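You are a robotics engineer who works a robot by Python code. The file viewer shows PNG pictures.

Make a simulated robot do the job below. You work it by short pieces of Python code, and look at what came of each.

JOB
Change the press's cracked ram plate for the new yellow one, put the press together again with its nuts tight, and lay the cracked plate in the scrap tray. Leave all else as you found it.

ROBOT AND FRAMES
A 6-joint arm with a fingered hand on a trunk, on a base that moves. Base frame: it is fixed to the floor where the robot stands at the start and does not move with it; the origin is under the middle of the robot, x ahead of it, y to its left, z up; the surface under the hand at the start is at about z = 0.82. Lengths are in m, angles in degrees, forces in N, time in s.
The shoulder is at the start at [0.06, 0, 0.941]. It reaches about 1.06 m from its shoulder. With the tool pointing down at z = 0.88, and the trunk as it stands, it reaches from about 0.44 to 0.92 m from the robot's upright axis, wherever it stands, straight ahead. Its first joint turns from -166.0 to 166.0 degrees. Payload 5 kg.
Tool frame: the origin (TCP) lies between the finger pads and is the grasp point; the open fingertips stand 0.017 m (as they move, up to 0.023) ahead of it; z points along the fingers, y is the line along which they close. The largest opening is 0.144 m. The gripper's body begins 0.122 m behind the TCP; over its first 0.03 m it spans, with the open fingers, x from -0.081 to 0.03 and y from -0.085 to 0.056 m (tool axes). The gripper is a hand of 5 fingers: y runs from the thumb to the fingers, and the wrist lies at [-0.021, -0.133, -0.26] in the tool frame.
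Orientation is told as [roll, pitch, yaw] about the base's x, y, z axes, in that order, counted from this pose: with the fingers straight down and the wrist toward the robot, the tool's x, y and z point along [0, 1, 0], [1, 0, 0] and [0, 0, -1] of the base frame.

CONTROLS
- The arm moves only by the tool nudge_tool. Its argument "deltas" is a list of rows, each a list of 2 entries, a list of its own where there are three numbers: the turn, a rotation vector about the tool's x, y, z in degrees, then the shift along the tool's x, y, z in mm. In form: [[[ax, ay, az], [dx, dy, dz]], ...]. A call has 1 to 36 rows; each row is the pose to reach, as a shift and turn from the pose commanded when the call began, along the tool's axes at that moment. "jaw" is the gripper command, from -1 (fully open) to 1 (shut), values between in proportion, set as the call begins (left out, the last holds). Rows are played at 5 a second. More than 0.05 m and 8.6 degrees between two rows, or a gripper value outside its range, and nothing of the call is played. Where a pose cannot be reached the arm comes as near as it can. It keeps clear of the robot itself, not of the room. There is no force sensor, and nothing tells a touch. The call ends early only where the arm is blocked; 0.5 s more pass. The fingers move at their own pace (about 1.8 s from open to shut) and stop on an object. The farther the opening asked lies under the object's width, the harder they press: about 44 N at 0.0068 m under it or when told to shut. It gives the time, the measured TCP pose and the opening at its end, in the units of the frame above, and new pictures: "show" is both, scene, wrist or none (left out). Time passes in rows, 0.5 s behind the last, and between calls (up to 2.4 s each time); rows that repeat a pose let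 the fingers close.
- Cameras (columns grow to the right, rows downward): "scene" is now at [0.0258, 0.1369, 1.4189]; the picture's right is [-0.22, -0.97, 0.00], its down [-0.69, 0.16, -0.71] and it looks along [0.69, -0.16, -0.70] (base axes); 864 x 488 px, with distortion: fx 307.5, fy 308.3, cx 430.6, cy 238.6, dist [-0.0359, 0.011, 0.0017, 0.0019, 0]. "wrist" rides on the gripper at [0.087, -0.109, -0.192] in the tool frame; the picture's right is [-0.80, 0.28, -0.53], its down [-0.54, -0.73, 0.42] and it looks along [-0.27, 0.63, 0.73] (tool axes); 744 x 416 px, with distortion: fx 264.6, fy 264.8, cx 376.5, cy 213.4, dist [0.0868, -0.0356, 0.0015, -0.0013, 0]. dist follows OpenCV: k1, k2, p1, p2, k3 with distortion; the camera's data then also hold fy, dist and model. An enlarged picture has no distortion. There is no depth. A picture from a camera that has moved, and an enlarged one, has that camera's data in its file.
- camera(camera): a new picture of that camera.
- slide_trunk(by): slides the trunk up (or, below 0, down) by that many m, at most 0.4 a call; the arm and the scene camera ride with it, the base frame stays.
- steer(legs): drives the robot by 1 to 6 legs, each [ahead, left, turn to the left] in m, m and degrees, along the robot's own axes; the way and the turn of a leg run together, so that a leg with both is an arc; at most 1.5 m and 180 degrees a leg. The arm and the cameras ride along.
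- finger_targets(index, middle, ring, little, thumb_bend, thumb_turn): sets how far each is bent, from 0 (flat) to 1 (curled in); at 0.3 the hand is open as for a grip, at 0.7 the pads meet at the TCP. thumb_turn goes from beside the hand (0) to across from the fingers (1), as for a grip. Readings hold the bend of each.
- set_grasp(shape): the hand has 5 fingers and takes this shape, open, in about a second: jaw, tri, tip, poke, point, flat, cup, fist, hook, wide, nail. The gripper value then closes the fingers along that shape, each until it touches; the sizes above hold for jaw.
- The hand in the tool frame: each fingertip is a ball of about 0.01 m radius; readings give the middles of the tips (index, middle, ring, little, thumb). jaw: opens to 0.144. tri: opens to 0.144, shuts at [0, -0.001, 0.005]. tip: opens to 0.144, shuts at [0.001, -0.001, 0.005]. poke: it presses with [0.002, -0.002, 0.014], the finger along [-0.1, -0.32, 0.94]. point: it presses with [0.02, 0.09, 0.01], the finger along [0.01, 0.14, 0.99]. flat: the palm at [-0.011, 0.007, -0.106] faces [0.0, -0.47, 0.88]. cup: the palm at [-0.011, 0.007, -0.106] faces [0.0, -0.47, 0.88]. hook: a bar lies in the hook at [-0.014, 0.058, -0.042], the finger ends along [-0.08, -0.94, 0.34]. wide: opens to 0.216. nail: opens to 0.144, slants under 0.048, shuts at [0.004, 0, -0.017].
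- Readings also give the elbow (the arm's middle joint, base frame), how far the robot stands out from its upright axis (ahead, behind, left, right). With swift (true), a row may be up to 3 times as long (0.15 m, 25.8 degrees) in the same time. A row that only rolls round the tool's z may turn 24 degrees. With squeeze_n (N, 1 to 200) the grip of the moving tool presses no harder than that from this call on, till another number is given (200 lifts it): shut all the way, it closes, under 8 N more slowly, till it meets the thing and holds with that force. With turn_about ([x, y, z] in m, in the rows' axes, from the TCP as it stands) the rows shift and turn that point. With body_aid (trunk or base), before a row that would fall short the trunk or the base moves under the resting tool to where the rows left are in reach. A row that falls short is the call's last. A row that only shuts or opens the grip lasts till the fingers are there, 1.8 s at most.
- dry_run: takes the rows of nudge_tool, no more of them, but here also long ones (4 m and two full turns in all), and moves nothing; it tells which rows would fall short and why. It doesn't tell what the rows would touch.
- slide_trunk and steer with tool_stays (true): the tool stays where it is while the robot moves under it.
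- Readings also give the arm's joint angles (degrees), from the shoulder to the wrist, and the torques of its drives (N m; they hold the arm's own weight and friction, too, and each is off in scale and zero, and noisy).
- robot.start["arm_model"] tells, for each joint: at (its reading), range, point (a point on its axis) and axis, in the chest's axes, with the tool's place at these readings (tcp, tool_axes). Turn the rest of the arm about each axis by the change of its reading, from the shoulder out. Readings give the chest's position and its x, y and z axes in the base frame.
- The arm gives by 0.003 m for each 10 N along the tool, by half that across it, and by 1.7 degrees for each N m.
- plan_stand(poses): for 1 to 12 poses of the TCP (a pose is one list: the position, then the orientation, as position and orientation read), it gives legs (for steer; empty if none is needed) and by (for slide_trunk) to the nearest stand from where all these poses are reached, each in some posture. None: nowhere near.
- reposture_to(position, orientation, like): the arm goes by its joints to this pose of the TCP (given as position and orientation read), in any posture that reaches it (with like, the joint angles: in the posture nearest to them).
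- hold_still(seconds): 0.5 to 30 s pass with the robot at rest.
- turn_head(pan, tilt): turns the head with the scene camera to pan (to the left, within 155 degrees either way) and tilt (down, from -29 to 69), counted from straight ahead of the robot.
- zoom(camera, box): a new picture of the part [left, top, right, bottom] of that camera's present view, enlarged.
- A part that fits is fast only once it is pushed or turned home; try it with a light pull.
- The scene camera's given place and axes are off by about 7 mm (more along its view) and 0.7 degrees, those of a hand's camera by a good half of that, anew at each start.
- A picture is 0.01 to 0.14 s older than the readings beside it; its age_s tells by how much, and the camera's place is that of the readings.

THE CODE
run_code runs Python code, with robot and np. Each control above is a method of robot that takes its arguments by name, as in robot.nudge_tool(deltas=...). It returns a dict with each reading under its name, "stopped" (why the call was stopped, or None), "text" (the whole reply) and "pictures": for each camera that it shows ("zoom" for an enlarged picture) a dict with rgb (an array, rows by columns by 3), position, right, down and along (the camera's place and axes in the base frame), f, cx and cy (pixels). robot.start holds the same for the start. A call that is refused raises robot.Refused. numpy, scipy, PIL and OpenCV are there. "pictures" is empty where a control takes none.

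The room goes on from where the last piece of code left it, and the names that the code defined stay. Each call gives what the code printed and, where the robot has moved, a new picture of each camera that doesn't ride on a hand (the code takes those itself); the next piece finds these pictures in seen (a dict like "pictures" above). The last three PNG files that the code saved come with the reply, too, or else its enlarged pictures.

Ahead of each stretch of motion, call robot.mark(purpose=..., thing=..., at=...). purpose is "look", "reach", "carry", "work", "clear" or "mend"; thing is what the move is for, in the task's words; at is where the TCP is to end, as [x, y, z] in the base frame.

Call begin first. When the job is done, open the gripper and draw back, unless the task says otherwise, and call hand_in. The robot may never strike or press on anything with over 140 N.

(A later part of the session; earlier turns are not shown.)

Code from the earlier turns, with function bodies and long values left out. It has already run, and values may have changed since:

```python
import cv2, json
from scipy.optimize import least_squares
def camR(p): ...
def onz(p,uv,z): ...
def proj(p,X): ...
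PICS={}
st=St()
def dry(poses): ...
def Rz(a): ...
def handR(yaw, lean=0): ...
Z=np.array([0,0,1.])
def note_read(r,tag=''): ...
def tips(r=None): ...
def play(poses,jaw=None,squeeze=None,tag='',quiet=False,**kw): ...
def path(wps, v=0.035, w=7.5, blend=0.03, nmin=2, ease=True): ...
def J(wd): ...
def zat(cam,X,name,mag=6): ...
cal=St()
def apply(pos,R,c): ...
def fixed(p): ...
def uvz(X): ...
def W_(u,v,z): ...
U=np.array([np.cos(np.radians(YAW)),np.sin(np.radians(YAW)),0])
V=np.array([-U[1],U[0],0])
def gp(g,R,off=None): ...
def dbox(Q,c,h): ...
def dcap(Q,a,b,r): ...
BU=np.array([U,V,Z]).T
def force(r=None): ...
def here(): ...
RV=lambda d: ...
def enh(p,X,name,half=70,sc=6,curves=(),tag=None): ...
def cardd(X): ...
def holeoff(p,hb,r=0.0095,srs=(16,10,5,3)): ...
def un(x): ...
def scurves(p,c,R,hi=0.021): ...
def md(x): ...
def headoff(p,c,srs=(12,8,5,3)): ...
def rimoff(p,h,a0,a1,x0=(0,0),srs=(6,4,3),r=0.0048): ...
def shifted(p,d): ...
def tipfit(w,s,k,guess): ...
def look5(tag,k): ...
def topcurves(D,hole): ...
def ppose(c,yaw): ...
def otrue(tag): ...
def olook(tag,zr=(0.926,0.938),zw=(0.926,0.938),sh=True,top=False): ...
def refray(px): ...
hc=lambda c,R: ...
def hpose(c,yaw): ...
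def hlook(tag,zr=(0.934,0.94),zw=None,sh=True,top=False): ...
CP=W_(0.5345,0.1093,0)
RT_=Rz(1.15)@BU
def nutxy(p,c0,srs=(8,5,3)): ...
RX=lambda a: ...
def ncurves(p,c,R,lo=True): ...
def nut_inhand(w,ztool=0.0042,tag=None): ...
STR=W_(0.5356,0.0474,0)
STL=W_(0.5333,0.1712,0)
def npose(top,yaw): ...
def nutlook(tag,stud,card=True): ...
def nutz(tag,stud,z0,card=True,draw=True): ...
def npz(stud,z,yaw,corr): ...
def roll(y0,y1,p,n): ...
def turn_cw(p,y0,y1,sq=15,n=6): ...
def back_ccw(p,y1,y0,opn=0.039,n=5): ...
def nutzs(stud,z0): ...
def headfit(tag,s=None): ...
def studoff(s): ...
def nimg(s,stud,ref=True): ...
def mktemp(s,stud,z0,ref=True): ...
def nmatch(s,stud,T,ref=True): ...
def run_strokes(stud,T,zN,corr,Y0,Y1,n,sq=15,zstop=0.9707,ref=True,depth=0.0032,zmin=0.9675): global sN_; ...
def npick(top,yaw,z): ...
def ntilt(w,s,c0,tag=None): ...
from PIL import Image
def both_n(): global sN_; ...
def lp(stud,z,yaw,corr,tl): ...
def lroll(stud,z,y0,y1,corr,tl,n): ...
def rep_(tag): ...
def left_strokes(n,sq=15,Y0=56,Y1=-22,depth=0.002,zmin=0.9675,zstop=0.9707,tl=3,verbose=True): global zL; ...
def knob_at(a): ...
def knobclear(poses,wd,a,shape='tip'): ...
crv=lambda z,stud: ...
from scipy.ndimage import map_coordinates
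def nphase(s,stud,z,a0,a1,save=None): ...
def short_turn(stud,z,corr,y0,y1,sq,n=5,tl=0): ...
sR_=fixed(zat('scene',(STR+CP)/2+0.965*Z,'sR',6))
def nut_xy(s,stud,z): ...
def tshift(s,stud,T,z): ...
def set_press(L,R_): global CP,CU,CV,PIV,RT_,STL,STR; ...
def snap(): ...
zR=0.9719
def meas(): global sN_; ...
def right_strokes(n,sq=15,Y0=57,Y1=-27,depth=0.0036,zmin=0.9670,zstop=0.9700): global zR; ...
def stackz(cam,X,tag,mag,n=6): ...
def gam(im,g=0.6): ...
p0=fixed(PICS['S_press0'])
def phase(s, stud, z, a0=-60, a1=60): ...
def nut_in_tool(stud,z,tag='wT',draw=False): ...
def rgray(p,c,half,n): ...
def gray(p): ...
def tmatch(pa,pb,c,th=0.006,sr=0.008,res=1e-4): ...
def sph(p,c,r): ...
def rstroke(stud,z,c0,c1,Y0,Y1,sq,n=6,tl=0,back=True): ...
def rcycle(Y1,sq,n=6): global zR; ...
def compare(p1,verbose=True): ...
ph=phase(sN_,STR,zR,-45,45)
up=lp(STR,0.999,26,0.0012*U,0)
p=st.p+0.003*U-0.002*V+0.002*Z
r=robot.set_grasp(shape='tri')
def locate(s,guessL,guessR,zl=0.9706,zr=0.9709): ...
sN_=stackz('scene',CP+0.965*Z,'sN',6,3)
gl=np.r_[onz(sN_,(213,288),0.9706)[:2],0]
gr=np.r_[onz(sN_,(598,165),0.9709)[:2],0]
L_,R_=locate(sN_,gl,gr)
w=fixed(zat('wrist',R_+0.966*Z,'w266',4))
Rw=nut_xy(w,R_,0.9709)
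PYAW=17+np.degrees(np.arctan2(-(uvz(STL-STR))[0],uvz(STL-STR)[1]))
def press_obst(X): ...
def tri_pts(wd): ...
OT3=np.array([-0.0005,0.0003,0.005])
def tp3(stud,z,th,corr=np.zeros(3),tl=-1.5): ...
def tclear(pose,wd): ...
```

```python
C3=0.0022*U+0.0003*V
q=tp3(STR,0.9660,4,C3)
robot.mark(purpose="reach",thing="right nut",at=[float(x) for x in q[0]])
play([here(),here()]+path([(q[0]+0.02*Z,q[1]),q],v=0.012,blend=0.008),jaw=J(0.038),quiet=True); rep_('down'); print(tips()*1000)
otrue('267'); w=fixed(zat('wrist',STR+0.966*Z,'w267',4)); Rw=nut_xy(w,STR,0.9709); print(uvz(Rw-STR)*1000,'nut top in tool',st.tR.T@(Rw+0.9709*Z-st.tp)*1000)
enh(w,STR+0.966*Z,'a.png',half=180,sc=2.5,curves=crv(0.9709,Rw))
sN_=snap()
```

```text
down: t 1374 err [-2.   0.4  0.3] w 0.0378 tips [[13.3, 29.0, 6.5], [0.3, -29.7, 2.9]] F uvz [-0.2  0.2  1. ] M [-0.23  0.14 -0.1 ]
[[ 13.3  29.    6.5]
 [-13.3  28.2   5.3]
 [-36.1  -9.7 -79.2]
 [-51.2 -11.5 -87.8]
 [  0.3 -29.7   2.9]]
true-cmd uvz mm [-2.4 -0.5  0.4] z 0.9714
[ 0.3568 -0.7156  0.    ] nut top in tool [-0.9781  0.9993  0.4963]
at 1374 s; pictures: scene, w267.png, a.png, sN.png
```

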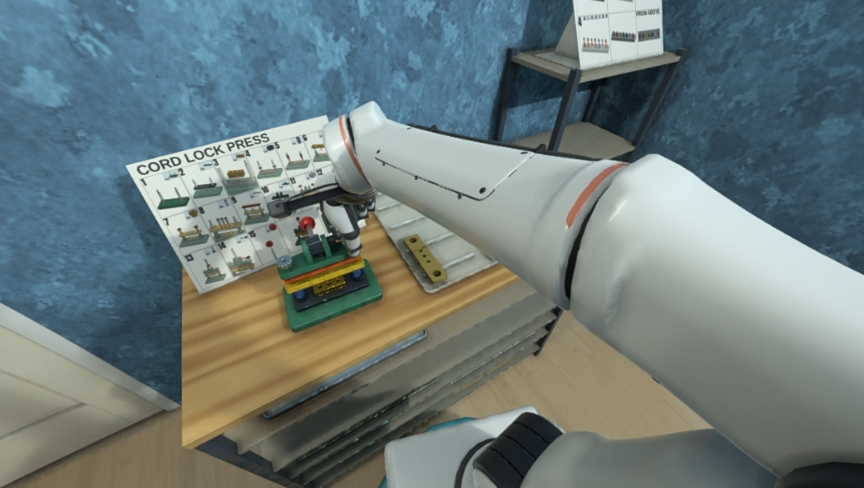

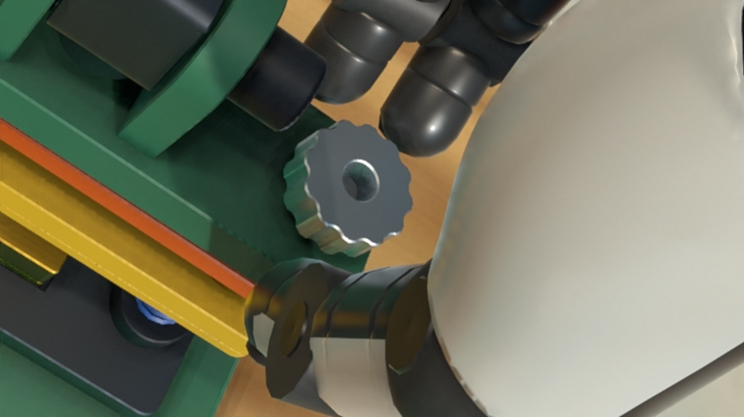

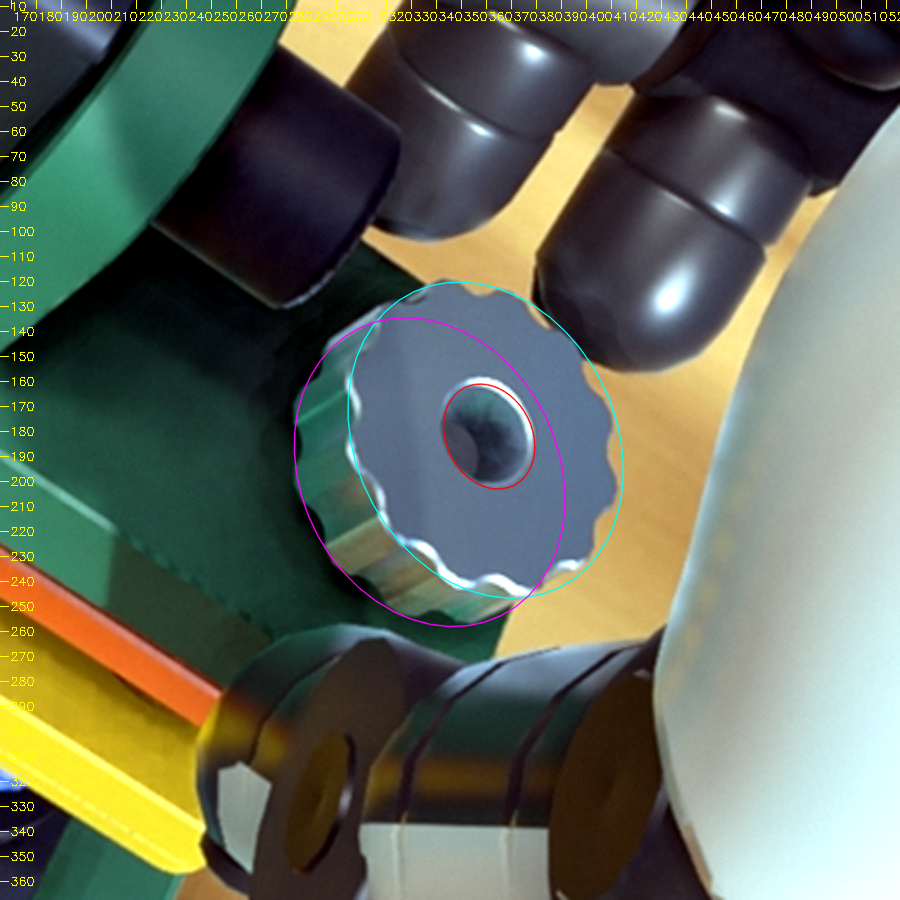

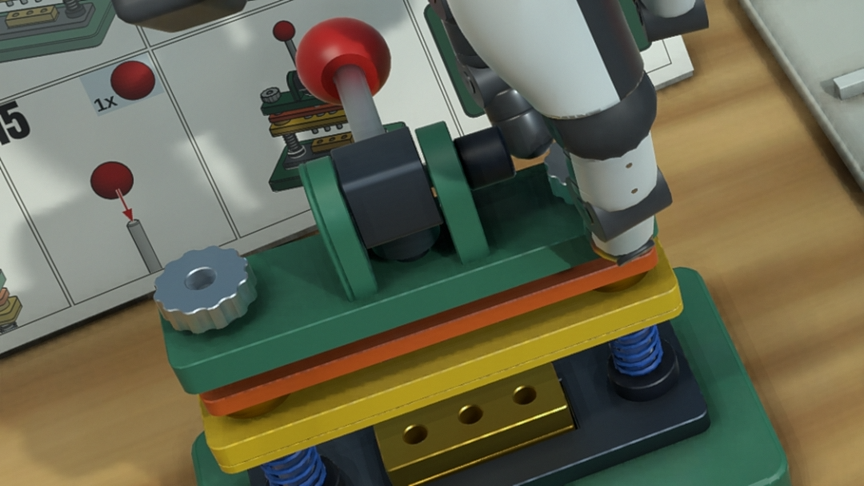

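```python
def wcal(w):
    pos,R=apply(np.array(w['position']),camR(w),cal.corr['wrist']); q=dict(w); q.update(position=pos,right=R[:,0],down=R[:,1],along=R[:,2]); return q
def rimfit(w,c0,z,draw=None):
    # centre and knurl phase of a nut's top face
    g=w['rgb'].astype(np.float32); g=cv2.GaussianBlur(g,(0,0),0.8)
    gm=np.sqrt(sum(cv2.Sobel(g[...,k],cv2.CV_32F,1,0)**2+cv2.Sobel(g[...,k],cv2.CV_32F,0,1)**2 for k in range(3))); gm=np.sqrt(gm)
    a=np.radians(np.arange(0,360,1.5)); ah=np.radians(np.arange(0,360,4.5))
    def curve(x):
        r=0.01350+0.00055*np.cos(12*(a-np.radians(x[2]))); c=c0+x[0]*1e-3*U+x[1]*1e-3*V+z*Z
        return c+r[:,None]*(np.outer(np.cos(a),U)-np.outer(np.sin(a),V))
    def sc(x):
        uv=proj(w,curve(x)); return -map_coordinates(gm,[uv[:,1],uv[:,0]],order=1).mean()
    from scipy.optimize import minimize
    best=min(((sc([i,j,k]),i,j,k) for i in np.arange(-1,1.01,0.25) for j in np.arange(-1,1.01,0.25) for k in np.arange(0,30,3.)))
    r=minimize(sc,best[1:],method='Nelder-Mead',options=dict(initial_simplex=np.array(best[1:])+np.array([[0,0,0],[.15,0,0],[0,.15,0],[0,0,1.5]]),xatol=0.005,fatol=1e-4)); x=r.x
    if draw: enh(w,c0+(z-0.004)*Z,draw,half=130,sc=3.5,curves=[curve(x)])
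    return c0+x[0]*1e-3*U+x[1]*1e-3*V,x[2]%30
def wnut(stud,z,draw=None):
    w=wcal(zat('wrist',stud+(z-0.005)*Z,'wT',4)); c=nut_xy(w,stud,z); c,ph=rimfit(w,c,z,draw); return w,c,ph
w0_,c_,ph0=wnut(STR,0.9709,'a.png'); print(uvz(c_-STR)*1000,ph0)
C3=0.0026*U-0.0002*V
def tstroke(stud,z,th0,th1,corr,sq,n=4,opn=0.036,back=True):
    q0=tp3(stud,z,th0,corr); w=np.ones(n); w[0]=w[-1]=0.7; s_=np.cumsum(w)/w.sum()
    play([here(),here()]+[tp3(stud,z,th0+(th1-th0)*t,corr) for t in s_],jaw=1,squeeze=sq,quiet=True)
    print('  turn: t %.1f'%st.r['clock'],'err',(uvz(st.mp-st.p)*1000).round(1),'yaw %.1f'%(st.r['orientation'][2]-PYAW),'tips',(tips()[[0,1,4]]*1000).round(1).tolist(),force())
    if st.bad or not back: return
    play([here()]+[tp3(stud,z,th1+(th0-th1)*t,corr) for t in (0.25,0.7,1.0)],jaw=J(opn),quiet=True)
    print('  back: t %.1f'%st.r['clock'],'err',(uvz(st.mp-st.p)*1000).round(1),force())
robot.mark(purpose="work",thing="right nut",at=[float(x) for x in tp3(STR,0.9660,-22,C3)[0]])
tstroke(STR,0.9660,4,-22,C3,22)
w1_,c_,ph1=wnut(STR,0.9709,'b.png'); print(uvz(c_-STR)*1000,ph1,(ph1-ph0)%30)
```

```text
[ 2.051  -1.4333  0.    ] 21.886561817453
  turn: t 1376.8 err [-3.6  1.5  2.3] yaw -22.3 tips [[12.8, 14.3, 4.8], [-11.7, 17.5, 4.1], [0.7, -17.0, 3.1]] F uvz [-5.9  8.7  7.9] M [0.24 0.16 0.09]
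  back: t 1378.9 err [-2.4 -1.   0.3] F uvz [-0.1  0.  -0.2] M [-0.14  0.14 -0.12]
[ 0.1171 -0.6687  0.    ] 15.346768810811874 23.460206993358874
at 1379 s; pictures: scene, a.png, wT.png, b.png
```

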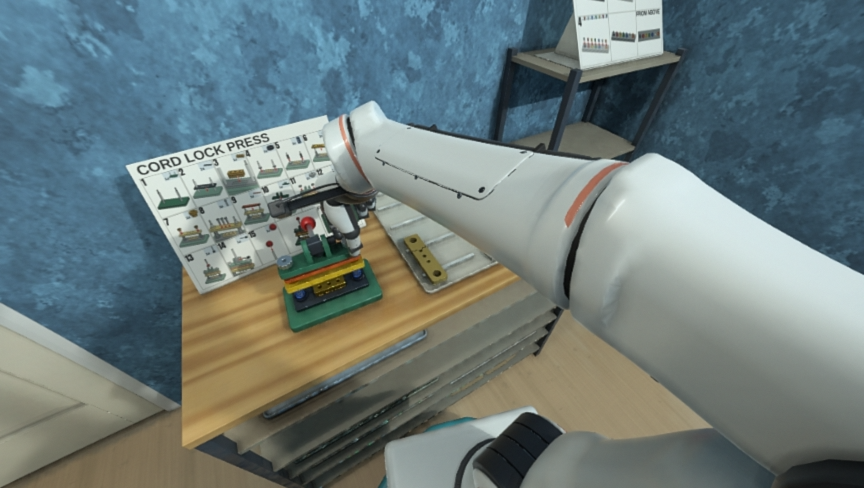

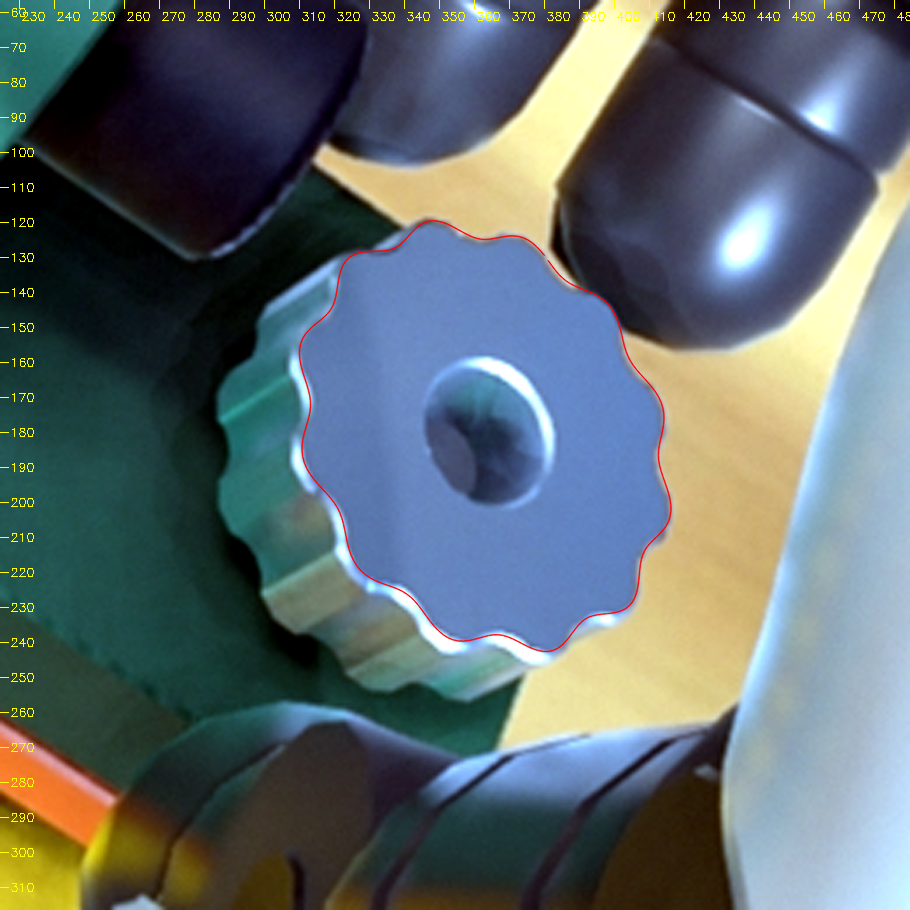

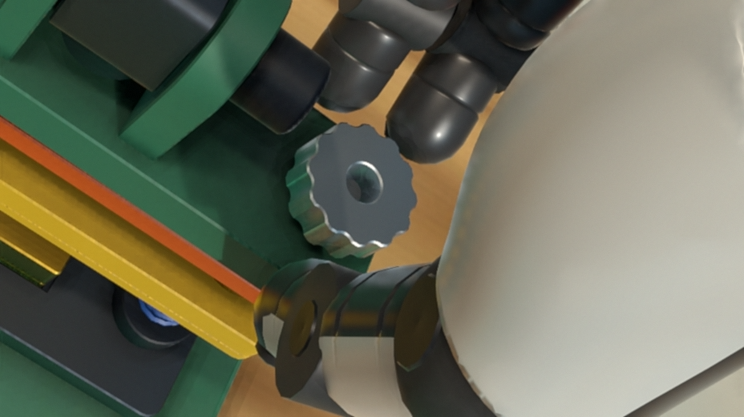

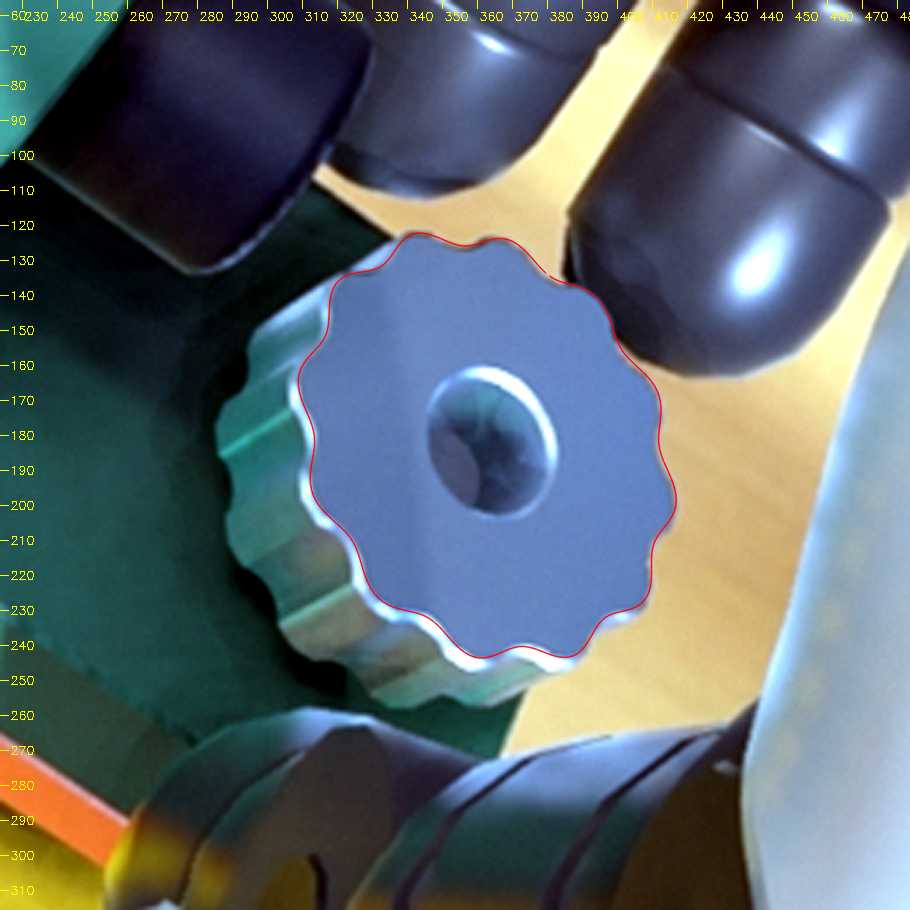

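```python
OT3=np.array([-0.0008,0.001,0.005]); C3=0.0022*U+0.0003*V
def tloop(stud,zn,th0,th1,corr,sq,n,z=0.9660,stopat=0.55):
    global phs
    out=[]
    for i in range(n):
        tstroke(stud,z,th0,th1,corr,sq)
        if st.bad: break
        w,c,ph=wnut(stud,zn,'b.png'); d=(ph-phs+1.5)%30-1.5; phs=ph; off=uvz(c-stud)*1000; out.append(d)
        print('stroke',i,'turned %.1f'%d,'nut off',off[:2].round(1))
        if d<stopat*abs(th1-th0) or np.linalg.norm(off[:2])>3.2: break
    return out
phs=ph1; tot=[23.5]
tot+=tloop(STR,0.9708,4,-24,C3,22,5); print(tot,sum(tot))
```

```text
turn: t 1381.0 err [-2.9 -1.8  2.7] yaw -24.1 tips [[13.6, 14.6, 5.4], [-12.8, 14.1, 4.9], [-3.5, -15.4, 2.2]] F uvz [-0.9 -4.2  1.5] M [ 0.18 -0.03  0.09]
  back: t 1383.8 err [-1.2 -0.1  2.7] F uvz [-0.4 -0.   0.5] M [-0.2   0.18 -0.04]
stroke 0 turned 3.0 nut off [0.4 0.3]
[23.5, np.float64(3.0262036446666762)] 26.526203644666676
at 1384 s; pictures: scene, wT.png, b.png
```

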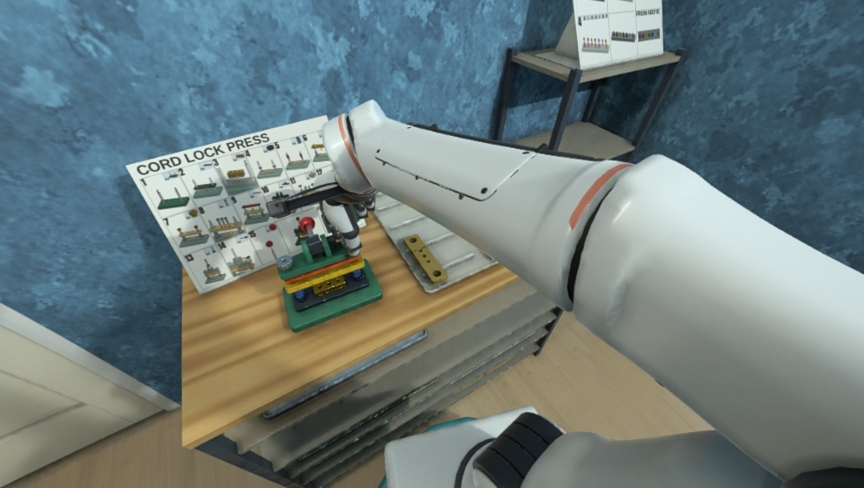

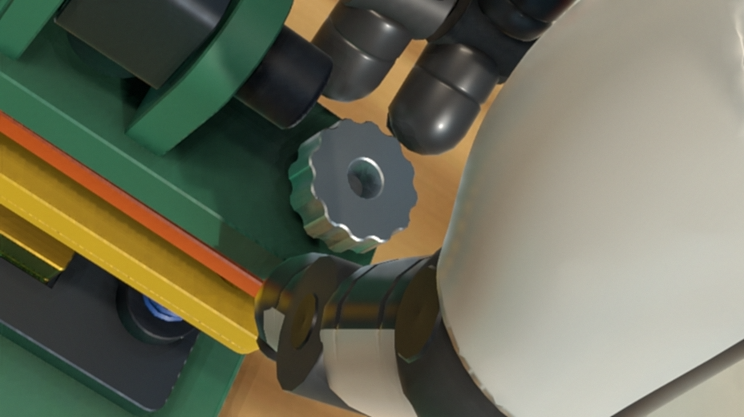

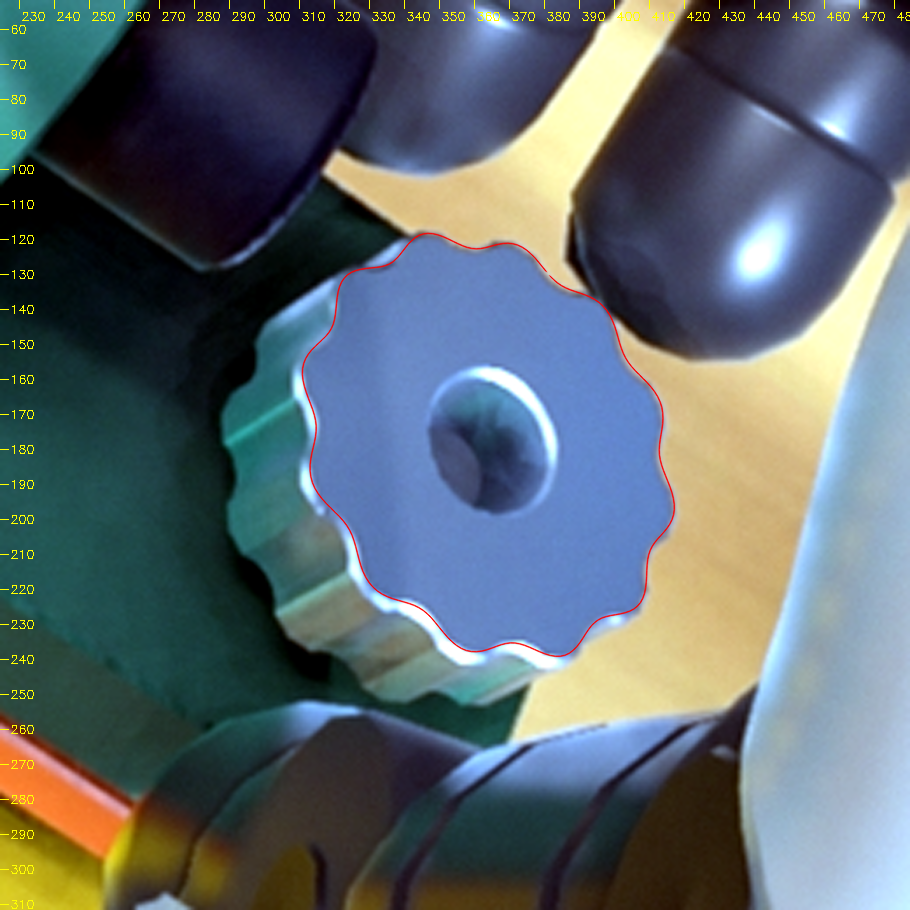

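```python
def holeview(w,guess,z):
    c=nut_xy(w,guess,z); c,ph=rimfit(w,c,z); d=uvz(c+z*Z-w['position']); sl=np.linalg.norm(d[:2])/-d[2]; e=(d[0]*U+d[1]*V)/np.linalg.norm(d[:2]); e2=np.cross(Z,e)
    a=np.linspace(0.007,-0.007,420); A_,B_=np.meshgrid(a,a,indexing='ij'); X=c+z*Z+A_[...,None]*e+B_[...,None]*e2
    uv=proj(w,X.reshape(-1,3)).reshape(420,420,2).astype(np.float32); im=cv2.remap(w['rgb'],uv[...,0],uv[...,1],cv2.INTER_CUBIC)
    g=im.astype(np.float32); g=np.clip((g-np.percentile(g,1))/(np.percentile(g,97)-np.percentile(g,1)),0,1)**0.8*255
    return g.astype(np.uint8),sl,ph,c
ims=[]
wN_=stackz('wrist',STR+0.968*Z,'w268',6,4)
for nm,w,g,z in (('w3a',fixed(PICS['w3a']),W_(0.5364,0.0498,0),0.9703),('w4a',fixed(PICS['w4a']),W_(0.5364,0.0498,0),0.9703),('w1c',fixed(PICS['w1c']),None,0.9703),('w1d',fixed(PICS['w1d']),None,0.9703),('now',wcal(PICS['w268']) | {'rgb':wN_['rgb']},STR,0.9707),('w266',fixed(PICS['w266']),STR,0.9709),('left260',fixed(PICS['w260a']),W_(0.5333,0.1712,0),0.9707)):
    if g is None:
        X=onz(w,(372,208),z); g=W_(0.5364,0.0498,0) if uvz(X)[1]<0.11 else W_(0.5366,0.173,0); print(nm,uvz(X))
    try:
        im,sl,ph,c=holeview(w,g,z); print(nm,'slope %.3f phase %.1f'%(sl,ph),uvz(c)); cv2.putText(im,'%s %.2f'%(nm,sl),(5,20),0,0.7,(255,255,0),2); ims.append(im)
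    except Exception as e: print(nm,e)
while len(ims)<8: ims.append(ims[0]*0)
Image.fromarray(np.vstack([np.hstack(ims[:4]),np.hstack(ims[4:8])])).save('a.png')
```

```text
w3a slope 0.554 phase 0.1 [0.5368 0.0494 0.    ]
w4a slope 0.548 phase 5.7 [0.537  0.0494 0.    ]
w1c [0.5401 0.1731 0.9703]
w1c slope 0.562 phase 29.9 [0.5367 0.1729 0.    ]
w1d [0.5404 0.0467 0.9703]
w1d slope 0.490 phase 30.0 [0.5369 0.0492 0.    ]
now slope 0.775 phase 18.4 [0.5289 0.0428 0.    ]
w266 slope 0.603 phase 22.1 [0.5291 0.0423 0.    ]
left260 slope 0.716 phase 2.0 [0.5336 0.171  0.    ]
at 1384 s; pictures: w268.png, a.png
```

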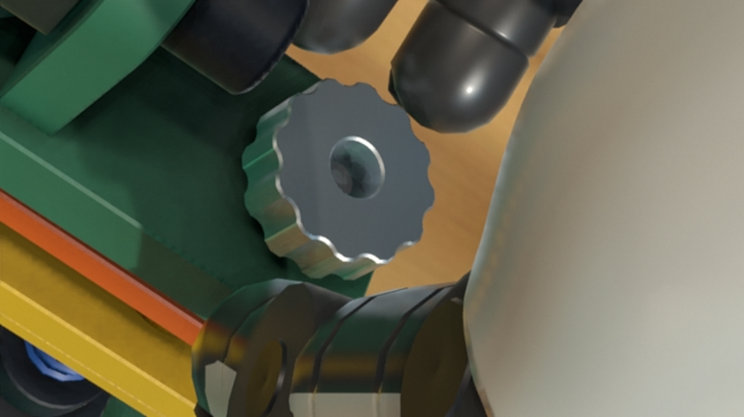

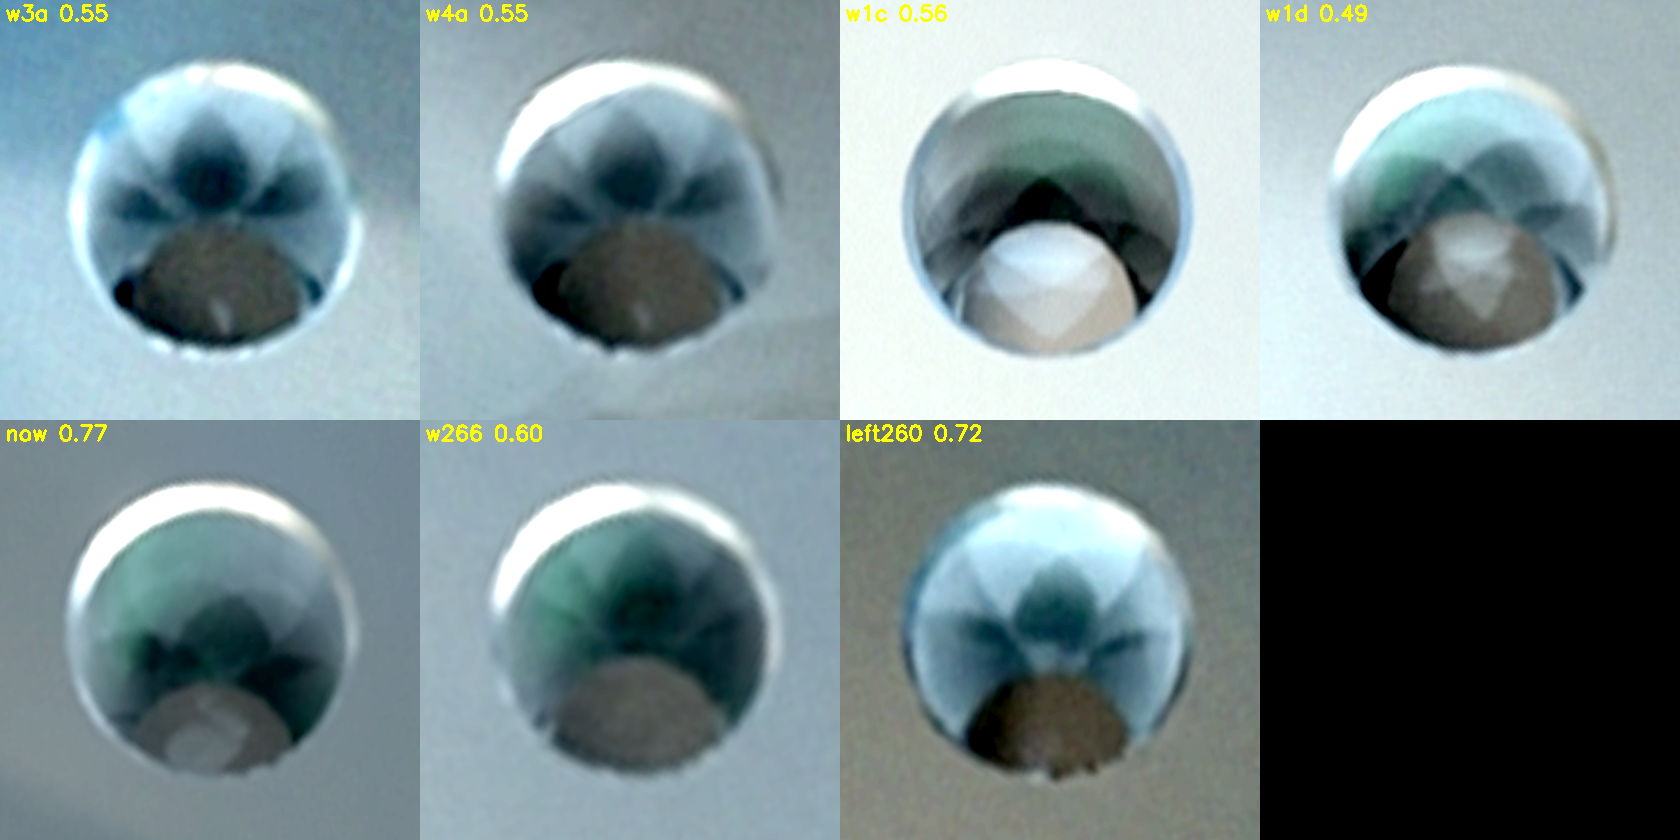

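```python
def studdepth(w,guess,z,rs=0.00285,d0=0.0059,name=None,free=False):
    c=nut_xy(w,guess,z); c,ph=rimfit(w,c,z)
    d=uvz(c+z*Z-w['position']); e=(d[0]*U+d[1]*V)/np.linalg.norm(d[:2]); e2=np.cross(Z,e)
    g=cv2.GaussianBlur(w['rgb'].astype(np.float32),(0,0),0.7)
    gm=np.sqrt(sum(cv2.Sobel(g[...,k],cv2.CV_32F,1,0)**2+cv2.Sobel(g[...,k],cv2.CV_32F,0,1)**2 for k in range(3)))
    # the hole's own rim gives the centre along the view
    a=np.radians(np.arange(-65,66,3.))
    def cur(dd,r,lat): return c+(z-dd)*Z+lat*e2+r*(np.outer(np.cos(a),e)+np.outer(np.sin(a),e2))
    def sc(dd,r,lat): uv=proj(w,cur(dd,r,lat)); return map_coordinates(gm,[uv[:,1],uv[:,0]],order=3).mean()
    best=max((sc(dd,r,lat),dd,r,lat) for dd in np.arange(0.005,0.0075,0.00004) for r in (np.arange(0.0025,0.0032,0.00005) if free else [rs]) for lat in np.arange(-0.0004,0.00041,0.0001))
    return best[1]*1000,best[2]*1000,best[3]*1000,ph
sets=(('w3a',fixed(PICS['w3a']),W_(0.5364,0.0498,0),0.9703),('w4a',fixed(PICS['w4a']),W_(0.5364,0.0498,0),0.9703),('w1c L',fixed(PICS['w1c']),W_(0.5366,0.173,0),0.9703),('w1d',fixed(PICS['w1d']),W_(0.5364,0.0498,0),0.9703),('now',wcal(PICS['w268']) | {'rgb':wN_['rgb']},STR,0.9707),('w266',fixed(PICS['w266']),STR,0.9709),('w267',fixed(PICS['w267']),STR,0.9709),('wB',fixed(PICS['wB']),W_(0.531,0.043,0),0.9709),('left260',fixed(PICS['w260a']),W_(0.5333,0.1712,0),0.9707),('w262',fixed(PICS['w262']),W_(0.5367,0.0443,0),0.9717))
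for nm,w,g,z in sets:
    print(nm,np.round(studdepth(w,g,z),2),'free r',np.round(studdepth(w,g,z,free=True),2))
```

```text
w3a [ 5.32  2.85 -0.4   0.14] free r [7.48 3.15 0.4  0.14]
w4a [ 5.36  2.85 -0.4   5.66] free r [ 6.12  3.2  -0.4   5.66]
w1c L [ 5.84  2.85  0.1  29.9 ] free r [ 5.56  2.7  -0.   29.9 ]
w1d [ 7.48  2.85  0.4  29.97] free r [ 7.2   3.2   0.4  29.97]
now [ 6.04  2.85 -0.1  18.39] free r [ 6.64  3.2  -0.   18.39]
w266 [ 6.24  2.85 -0.2  22.08] free r [ 5.64  2.5  -0.3  22.08]
w267 [ 6.16  2.85 -0.1  22.03] free r [ 6.72  3.2  -0.   22.03]
wB [5.6  2.85 0.2  5.35] free r [5.24 2.65 0.2  5.35]
left260 [5.92 2.85 0.1  2.04] free r [6.56 3.2  0.1  2.04]
w262 [6.92 2.85 0.2  4.33] free r [ 7.4   3.2  -0.    4.33]
at 1384 s; pictures: none, as the robot has not moved
```

```python
play([tp3(STR,0.9648,4,C3)],quiet=True); rep_('down')
tot+=tloop(STR,0.9706,4,-22,C3,35,1,z=0.9648); print(tot,sum(tot))
w=wcal(zat('wrist',STR+0.968*Z,'w269',6)); print(np.round(studdepth(w,STR,0.9706),2))
```

```text
down: t 1384 err [-2.8 -0.5  3.1] w 0.0361 tips [[12.5, 28.5, 5.1], [-0.3, -29.9, 4.7]] F uvz [-0.9  0.1  0.9] M [-0.2   0.09 -0.09]
  turn: t 1386.5 err [-2.2 -5.9  4.5] yaw -22.3 tips [[14.4, 14.5, 4.6], [-13.8, 11.0, 4.8], [-13.6, 4.8, -3.9]] F uvz [ -0.4 -16.    8.4] M [-0.25 -0.15 -0.1 ]
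  back: t 1388.4 err [-2.1 -0.3  0.8] F uvz [-1.8 -0.2  1.8] M [-0.02  0.    0.11]
stroke 0 turned 4.6 nut off [ 1.4 -1.5]
[23.5, np.float64(3.0262036446666762), np.float64(4.649656122189793)] 31.17585976685647
[ 5.92  2.85 -0.1  23.02]
at 1388 s; pictures: scene, wT.png, b.png, w269.png
```

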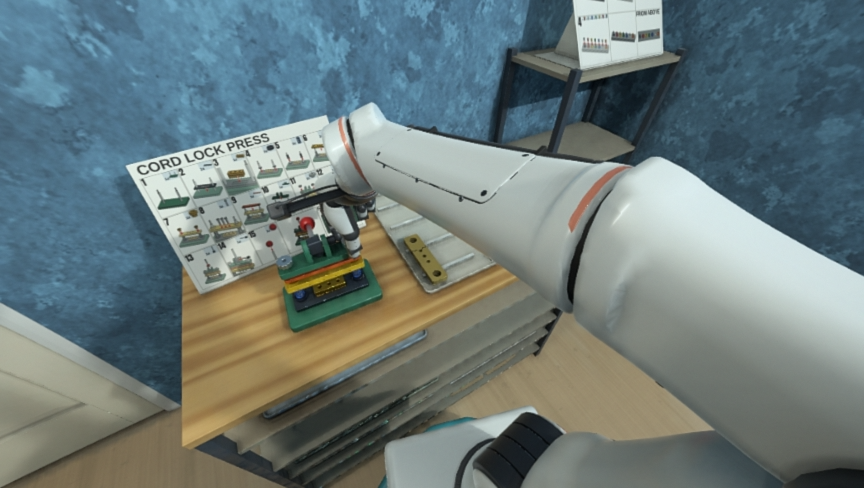

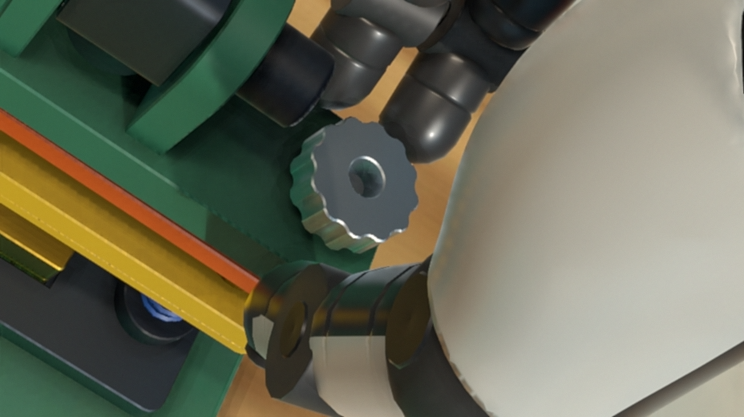

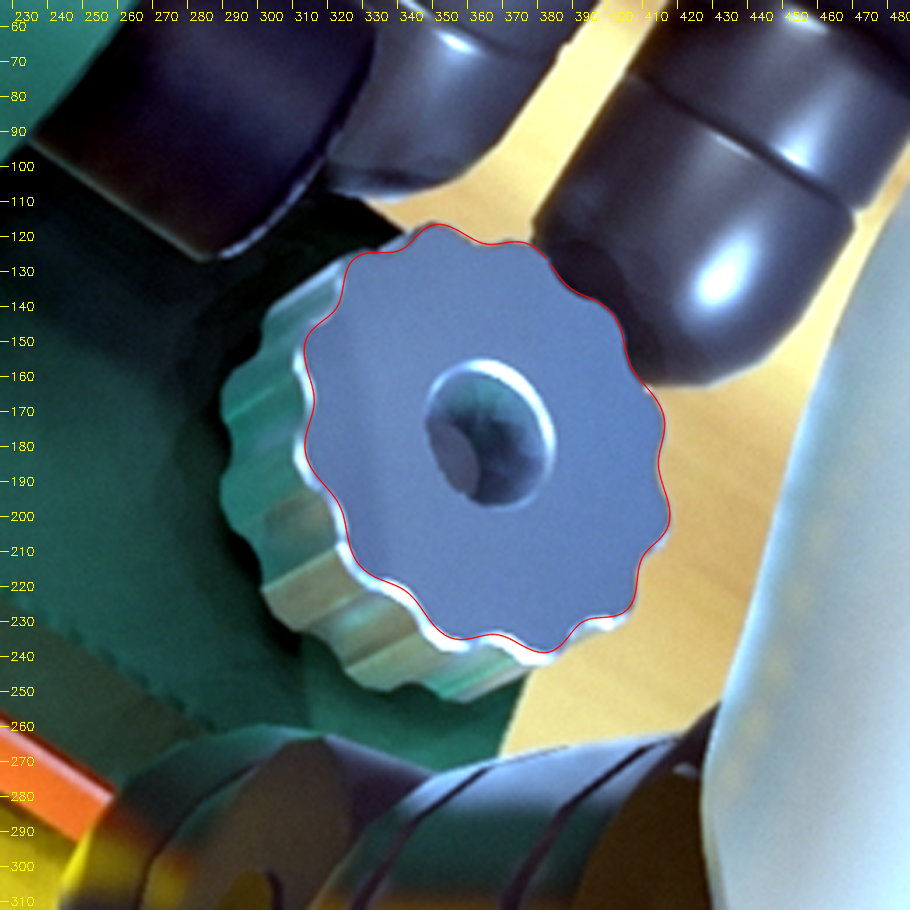

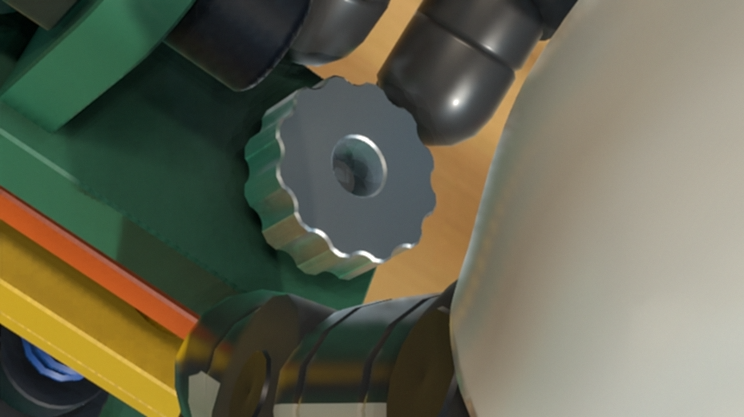

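```python
C3L=0.0020*U+0.0004*V
qL=tp3(STL,0.9652,24,C3L)
a=tp3(STR,1.018,6,C3); b=tp3(STL,1.018,21,C3L)
ps=path([(st.p+0.042*Z,st.R),(a[0]+0.02*V+0.004*Z,a[1]),(b[0]-0.02*V+0.004*Z,b[1]),(qL[0]+0.04*Z,qL[1]),qL],v=0.026,blend=0.016)
for p in ps: print(uvz(p[0]).round(4),tclear(p,0.040))
print(dry(ps+[tp3(STL,0.9652,-3,C3L)]))
```

```text
[0.5295 0.0436 0.9778] {'head': 10.1, 'ears': 17.1, 'pin': 14.1}
[0.5295 0.0436 0.9939] {'head': 23.2, 'ears': 17.1, 'pin': 13.5}
[0.5295 0.0501 1.0148] {'head': 42.4, 'ears': 14.3, 'pin': 20.6}
[0.5301 0.0692 1.0256] {'head': 52.7, 'ears': 15.0, 'pin': 27.1}
[0.5319 0.0928 1.027 ] {'head': 53.8, 'ears': 15.1, 'pin': 28.9}
[0.534  0.1168 1.027 ] {'head': 53.5, 'ears': 15.9, 'pin': 32.7}
[0.5359 0.1404 1.0257] {'head': 52.0, 'ears': 13.9, 'pin': 44.1}
[0.5366 0.1597 1.015 ] {'head': 41.5, 'ears': 15.5, 'pin': 53.4}
[0.5366 0.167  0.9943] {'head': 21.8, 'ears': 18.7, 'pin': 54.7}
[0.5366 0.167  0.9782] {'head': 8.6, 'ears': 18.7, 'pin': 54.5}
[0.5366 0.167  0.9702] {'head': 2.7, 'ears': 18.7, 'pin': 53.4}
every row is in reach
fingertips at the last pose, as now bent (base frame): [[0.488, 0.335, 0.965], [0.493, 0.309, 0.965], [0.458, 0.279, 1.049], [0.458, 0.263, 1.057], [0.434, 0.311, 0.965]]
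at 1388 s; pictures: scene
```

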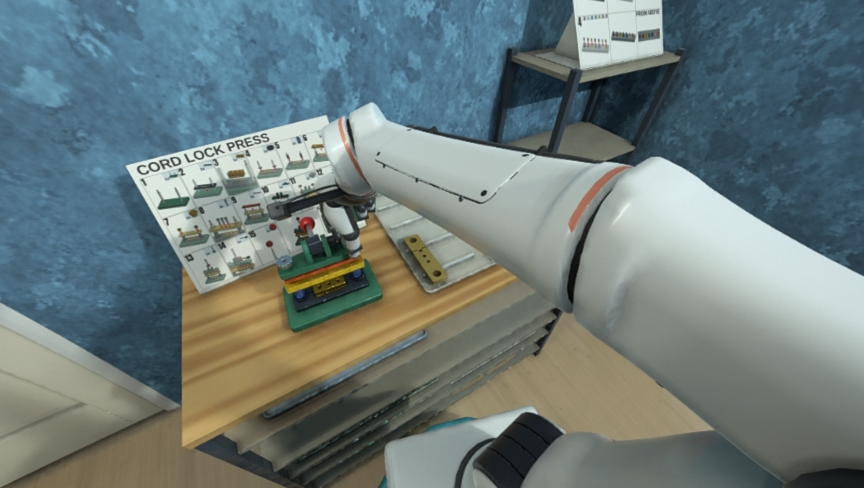

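```python
sN_=snap(); Ln=nut_xy(sN_,STL,0.9706); print(uvz(Ln-STL)*1000)
dl=Ln-STL
if np.linalg.norm(dl)<0.003:
    qL=tp3(Ln,0.9652,24,C3L); b=tp3(Ln,1.018,21,C3L)
    ps=path([(st.p+0.042*Z,st.R),(a[0]+0.02*V+0.004*Z,a[1]),(b[0]-0.02*V+0.004*Z,b[1]),(qL[0]+0.04*Z,qL[1]),qL],v=0.026,blend=0.016)
    robot.mark(purpose="reach",thing="left nut",at=[float(x) for x in qL[0]])
    play(ps,jaw=J(0.040),quiet=True); rep_('at left')
    otrue('270'); w=fixed(zat('wrist',Ln+0.966*Z,'w270',5)); c=nut_xy(w,Ln,0.9706); c,phs=rimfit(w,c,0.9706,'a.png'); print(uvz(c-Ln)*1000,phs,'nut top in tool',st.tR.T@(c+0.9706*Z-st.tp)*1000,np.round(studdepth(w,Ln,0.9706),2))
    p1=stackz('scene',CP+0.915*Z,'s270',5.0,4)
```

```text
[-0.1094  0.0603  0.    ]
  at left: t 1391 err [-1.5 -0.2  1.5] w 0.0388 tips [[13.4, 29.7, 5.6], [0.2, -32.5, 5.0]] F uvz [-0.3 -0.6  0.3] M [-0.03  0.14  0.04]
true-cmd uvz mm [-2.  -1.4  0.9] z 0.9711
[ 0.6871 -1.221   0.    ] 25.68673601437826 nut top in tool [-1.2861  1.6366  0.5062] [ 5.88  2.85  0.1  25.69]
at 1391 s; pictures: scene, w270.png, a.png, s270.png
```

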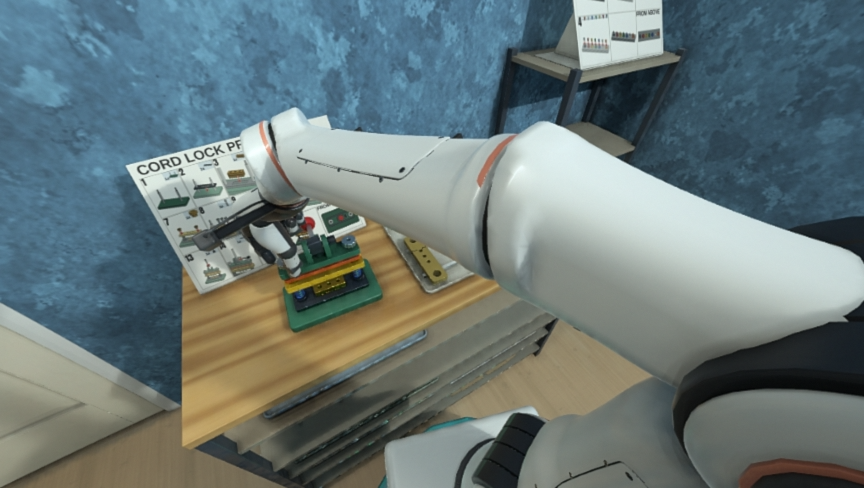

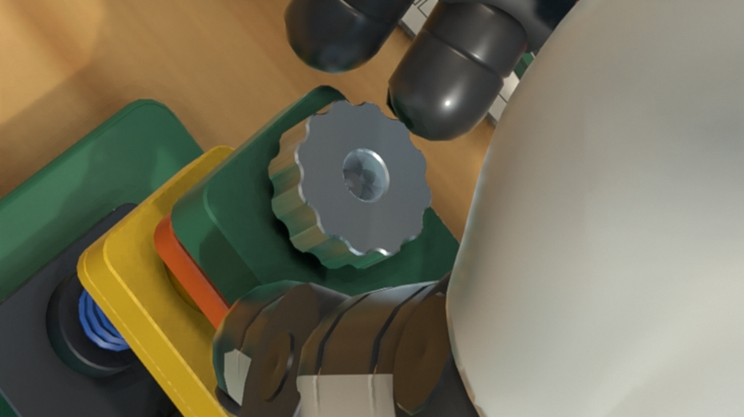

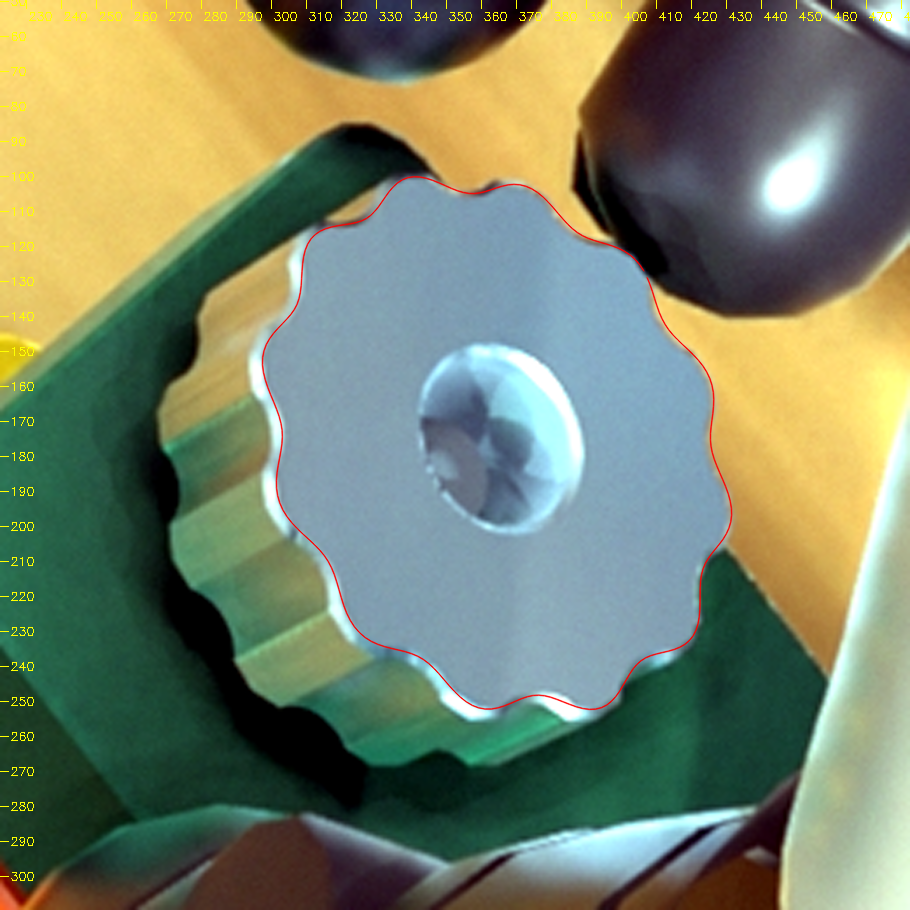

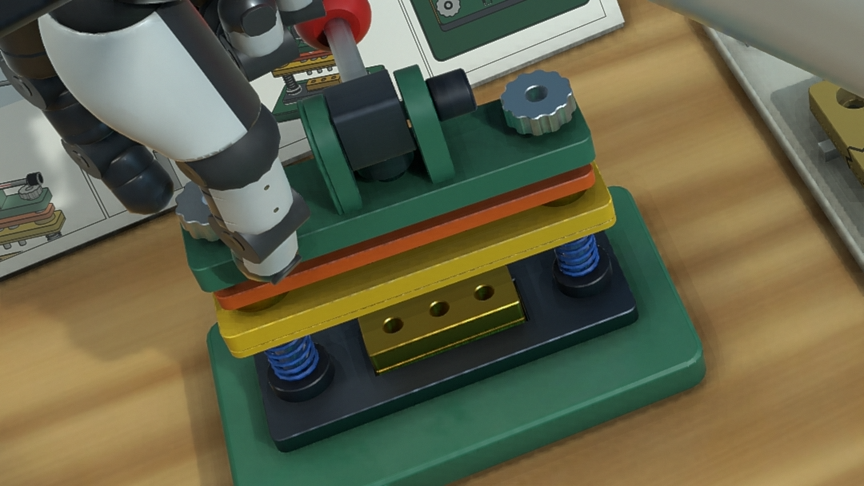

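```python
for nm,s_,g in (('s260',fixed(PICS['s260']),W_(0.5333,0.1712,0)),('sR_',sR_,W_(0.5372,0.1683,0)),('s263',fixed(PICS['s263']),W_(0.5372,0.1683,0)),('s265',fixed(PICS['s265']),W_(0.5372,0.1683,0)),('sN last',sN_,STL)):
    c=nut_xy(s_,g,0.9706); c,ph=rimfit(s_,c,0.9706); print(nm,uvz(c).round(4),'phase %.1f'%ph,'%.1f'%phase(s_,c,0.9706,-45,45))
# compare with the start picture, allowing for the press's turn
def rect2(p,c,Rm,half,n):
    a=np.linspace(half,-half,n); A_,B_=np.meshgrid(a,a,indexing='ij'); X=c+A_[...,None]*Rm[:,0]+B_[...,None]*Rm[:,1]; uv=proj(p,X.reshape(-1,3)).reshape(n,n,2).astype(np.float32)
    return cv2.remap(p['rgb'],uv[...,0],uv[...,1],cv2.INTER_CUBIC)
C0_=W_(0.5365,0.1113,0)
def compare2(p1,cp,yaw):
    Rm=Rz(yaw)
    def tm(c,th,sr=0.003,res=1e-4):
        c1=cp+Rm@(c-C0_); G=lambda im:cv2.cvtColor(im,cv2.COLOR_RGB2GRAY).astype(np.float32)
        ta=G(rect2(p0,c,BU,th,int(round(2*th/res))+1)); ib=G(rect2(p1,c1,Rm@BU,th+sr,int(round(2*(th+sr)/res))+1))
        m=cv2.matchTemplate(ib,ta,cv2.TM_CCOEFF_NORMED); _,v,_,(x,y)=cv2.minMaxLoc(m); sub=lambda a,b,c_:0.5*(a-c_)/(a-2*b+c_+1e-12)
        fx_=sub(m[y,x-1],m[y,x],m[y,x+1]) if 0<x<m.shape[1]-1 else 0; fy_=sub(m[y-1,x],m[y,x],m[y+1,x]) if 0<y<m.shape[0]-1 else 0
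        k=(m.shape[0]-1)/2; return np.array([-(y+fy_-k),-(x+fx_-k)])*res,v
    base={'dieFR':((663,275),0.846,0.009),'baseFR':((738,322),0.836,0.009),'dieFL':((287,436),0.846,0.006),'baseRL':((198,330),0.836,0.006),'washL':((303,380),0.852,0.007)}
    A_=[];b_=[]
    for k,(px,z,th) in base.items():
        c=onz(p0,px,z); d,q=tm(c,th); r=uvz(c-C0_)[:2]; print(k,(d*1000).round(2),round(q,2))
        if q>0.88: A_+=[[1,0,-r[1]],[0,1,r[0]]]; b_+=list(d)
    A_=np.array(A_);b_=np.array(b_); x=least_squares(lambda x:(A_@x-b_)*1000,np.zeros(3),loss='soft_l1',f_scale=0.1,x_scale=1e-3).x; print('rigid',(x[:2]*1000).round(2),np.degrees(x[2]).round(2),'res',((A_@x-b_)*1000).round(2))
    for k,(px,z,th) in {'nutL':((204,172),0.9703,0.0062),'nutR':((551,48),0.9703,0.0062),'headFL':((189,255),0.956,0.007),'headFR':((612,100),0.956,0.007),'earL':((355,180),0.956,0.008),'earR':((455,143),0.956,0.008),'orangeFL':((215,285),0.931,0.006),'orangeFR':((612,135),0.931,0.006)}.items():
        c=onz(p0,px,z); d,q=tm(c,th); r=uvz(c-C0_)[:2]; e=d-(x[:2]+x[2]*np.array([-r[1],r[0]]))
        ry=(Rm@BU).T@(cp+Rm@(c-C0_)-p1['position']); ry=ry[:2]/-ry[2]; dz=e@ry/(ry@ry); print(k,'apparent dz %.2f'%(dz*1000),'lat',((e-dz*ry)*1000).round(2),'q %.2f'%q)
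compare2(p1,CP,-3.6)
```

```text
s260 [0.534  0.1714 0.    ] phase 1.4 7.2
sR_ [0.5378 0.1681 0.    ] phase 26.5 27.0
s263 [0.5369 0.1681 0.    ] phase 26.4 26.8
s265 [0.5369 0.168  0.    ] phase 25.3 25.8
sN last [0.5363 0.166  0.    ] phase 25.4 26.9
dieFR [0.32 0.36] 0.98
baseFR [ 0.48 -0.22] 0.89
dieFL [-0.05  0.06] 0.95
baseRL [-3.    2.59] 0.81
washL [-0.08  0.5 ] 0.98
rigid [0.14 0.27] 0.18 res [ 0.07 -0.16 -0.03  0.33 -0.05  0.14  0.02 -0.25]
nutL apparent dz -2.27 lat [-0.51  3.13] q 0.04
nutR apparent dz 0.14 lat [-0.04 -0.41] q 0.90
headFL apparent dz -0.84 lat [ 0.08 -0.41] q 0.87
headFR apparent dz 0.58 lat [-0.05 -0.39] q 0.97
earL apparent dz -0.27 lat [ 0.   -0.01] q 0.93
earR apparent dz 0.06 lat [-0.   -0.04] q 0.95
orangeFL apparent dz -0.94 lat [ 0.28 -1.41] q 0.90
orangeFR apparent dz -0.25 lat [-0.11 -0.84] q 0.92
at 1391 s; pictures: none, as the robot has not moved
```

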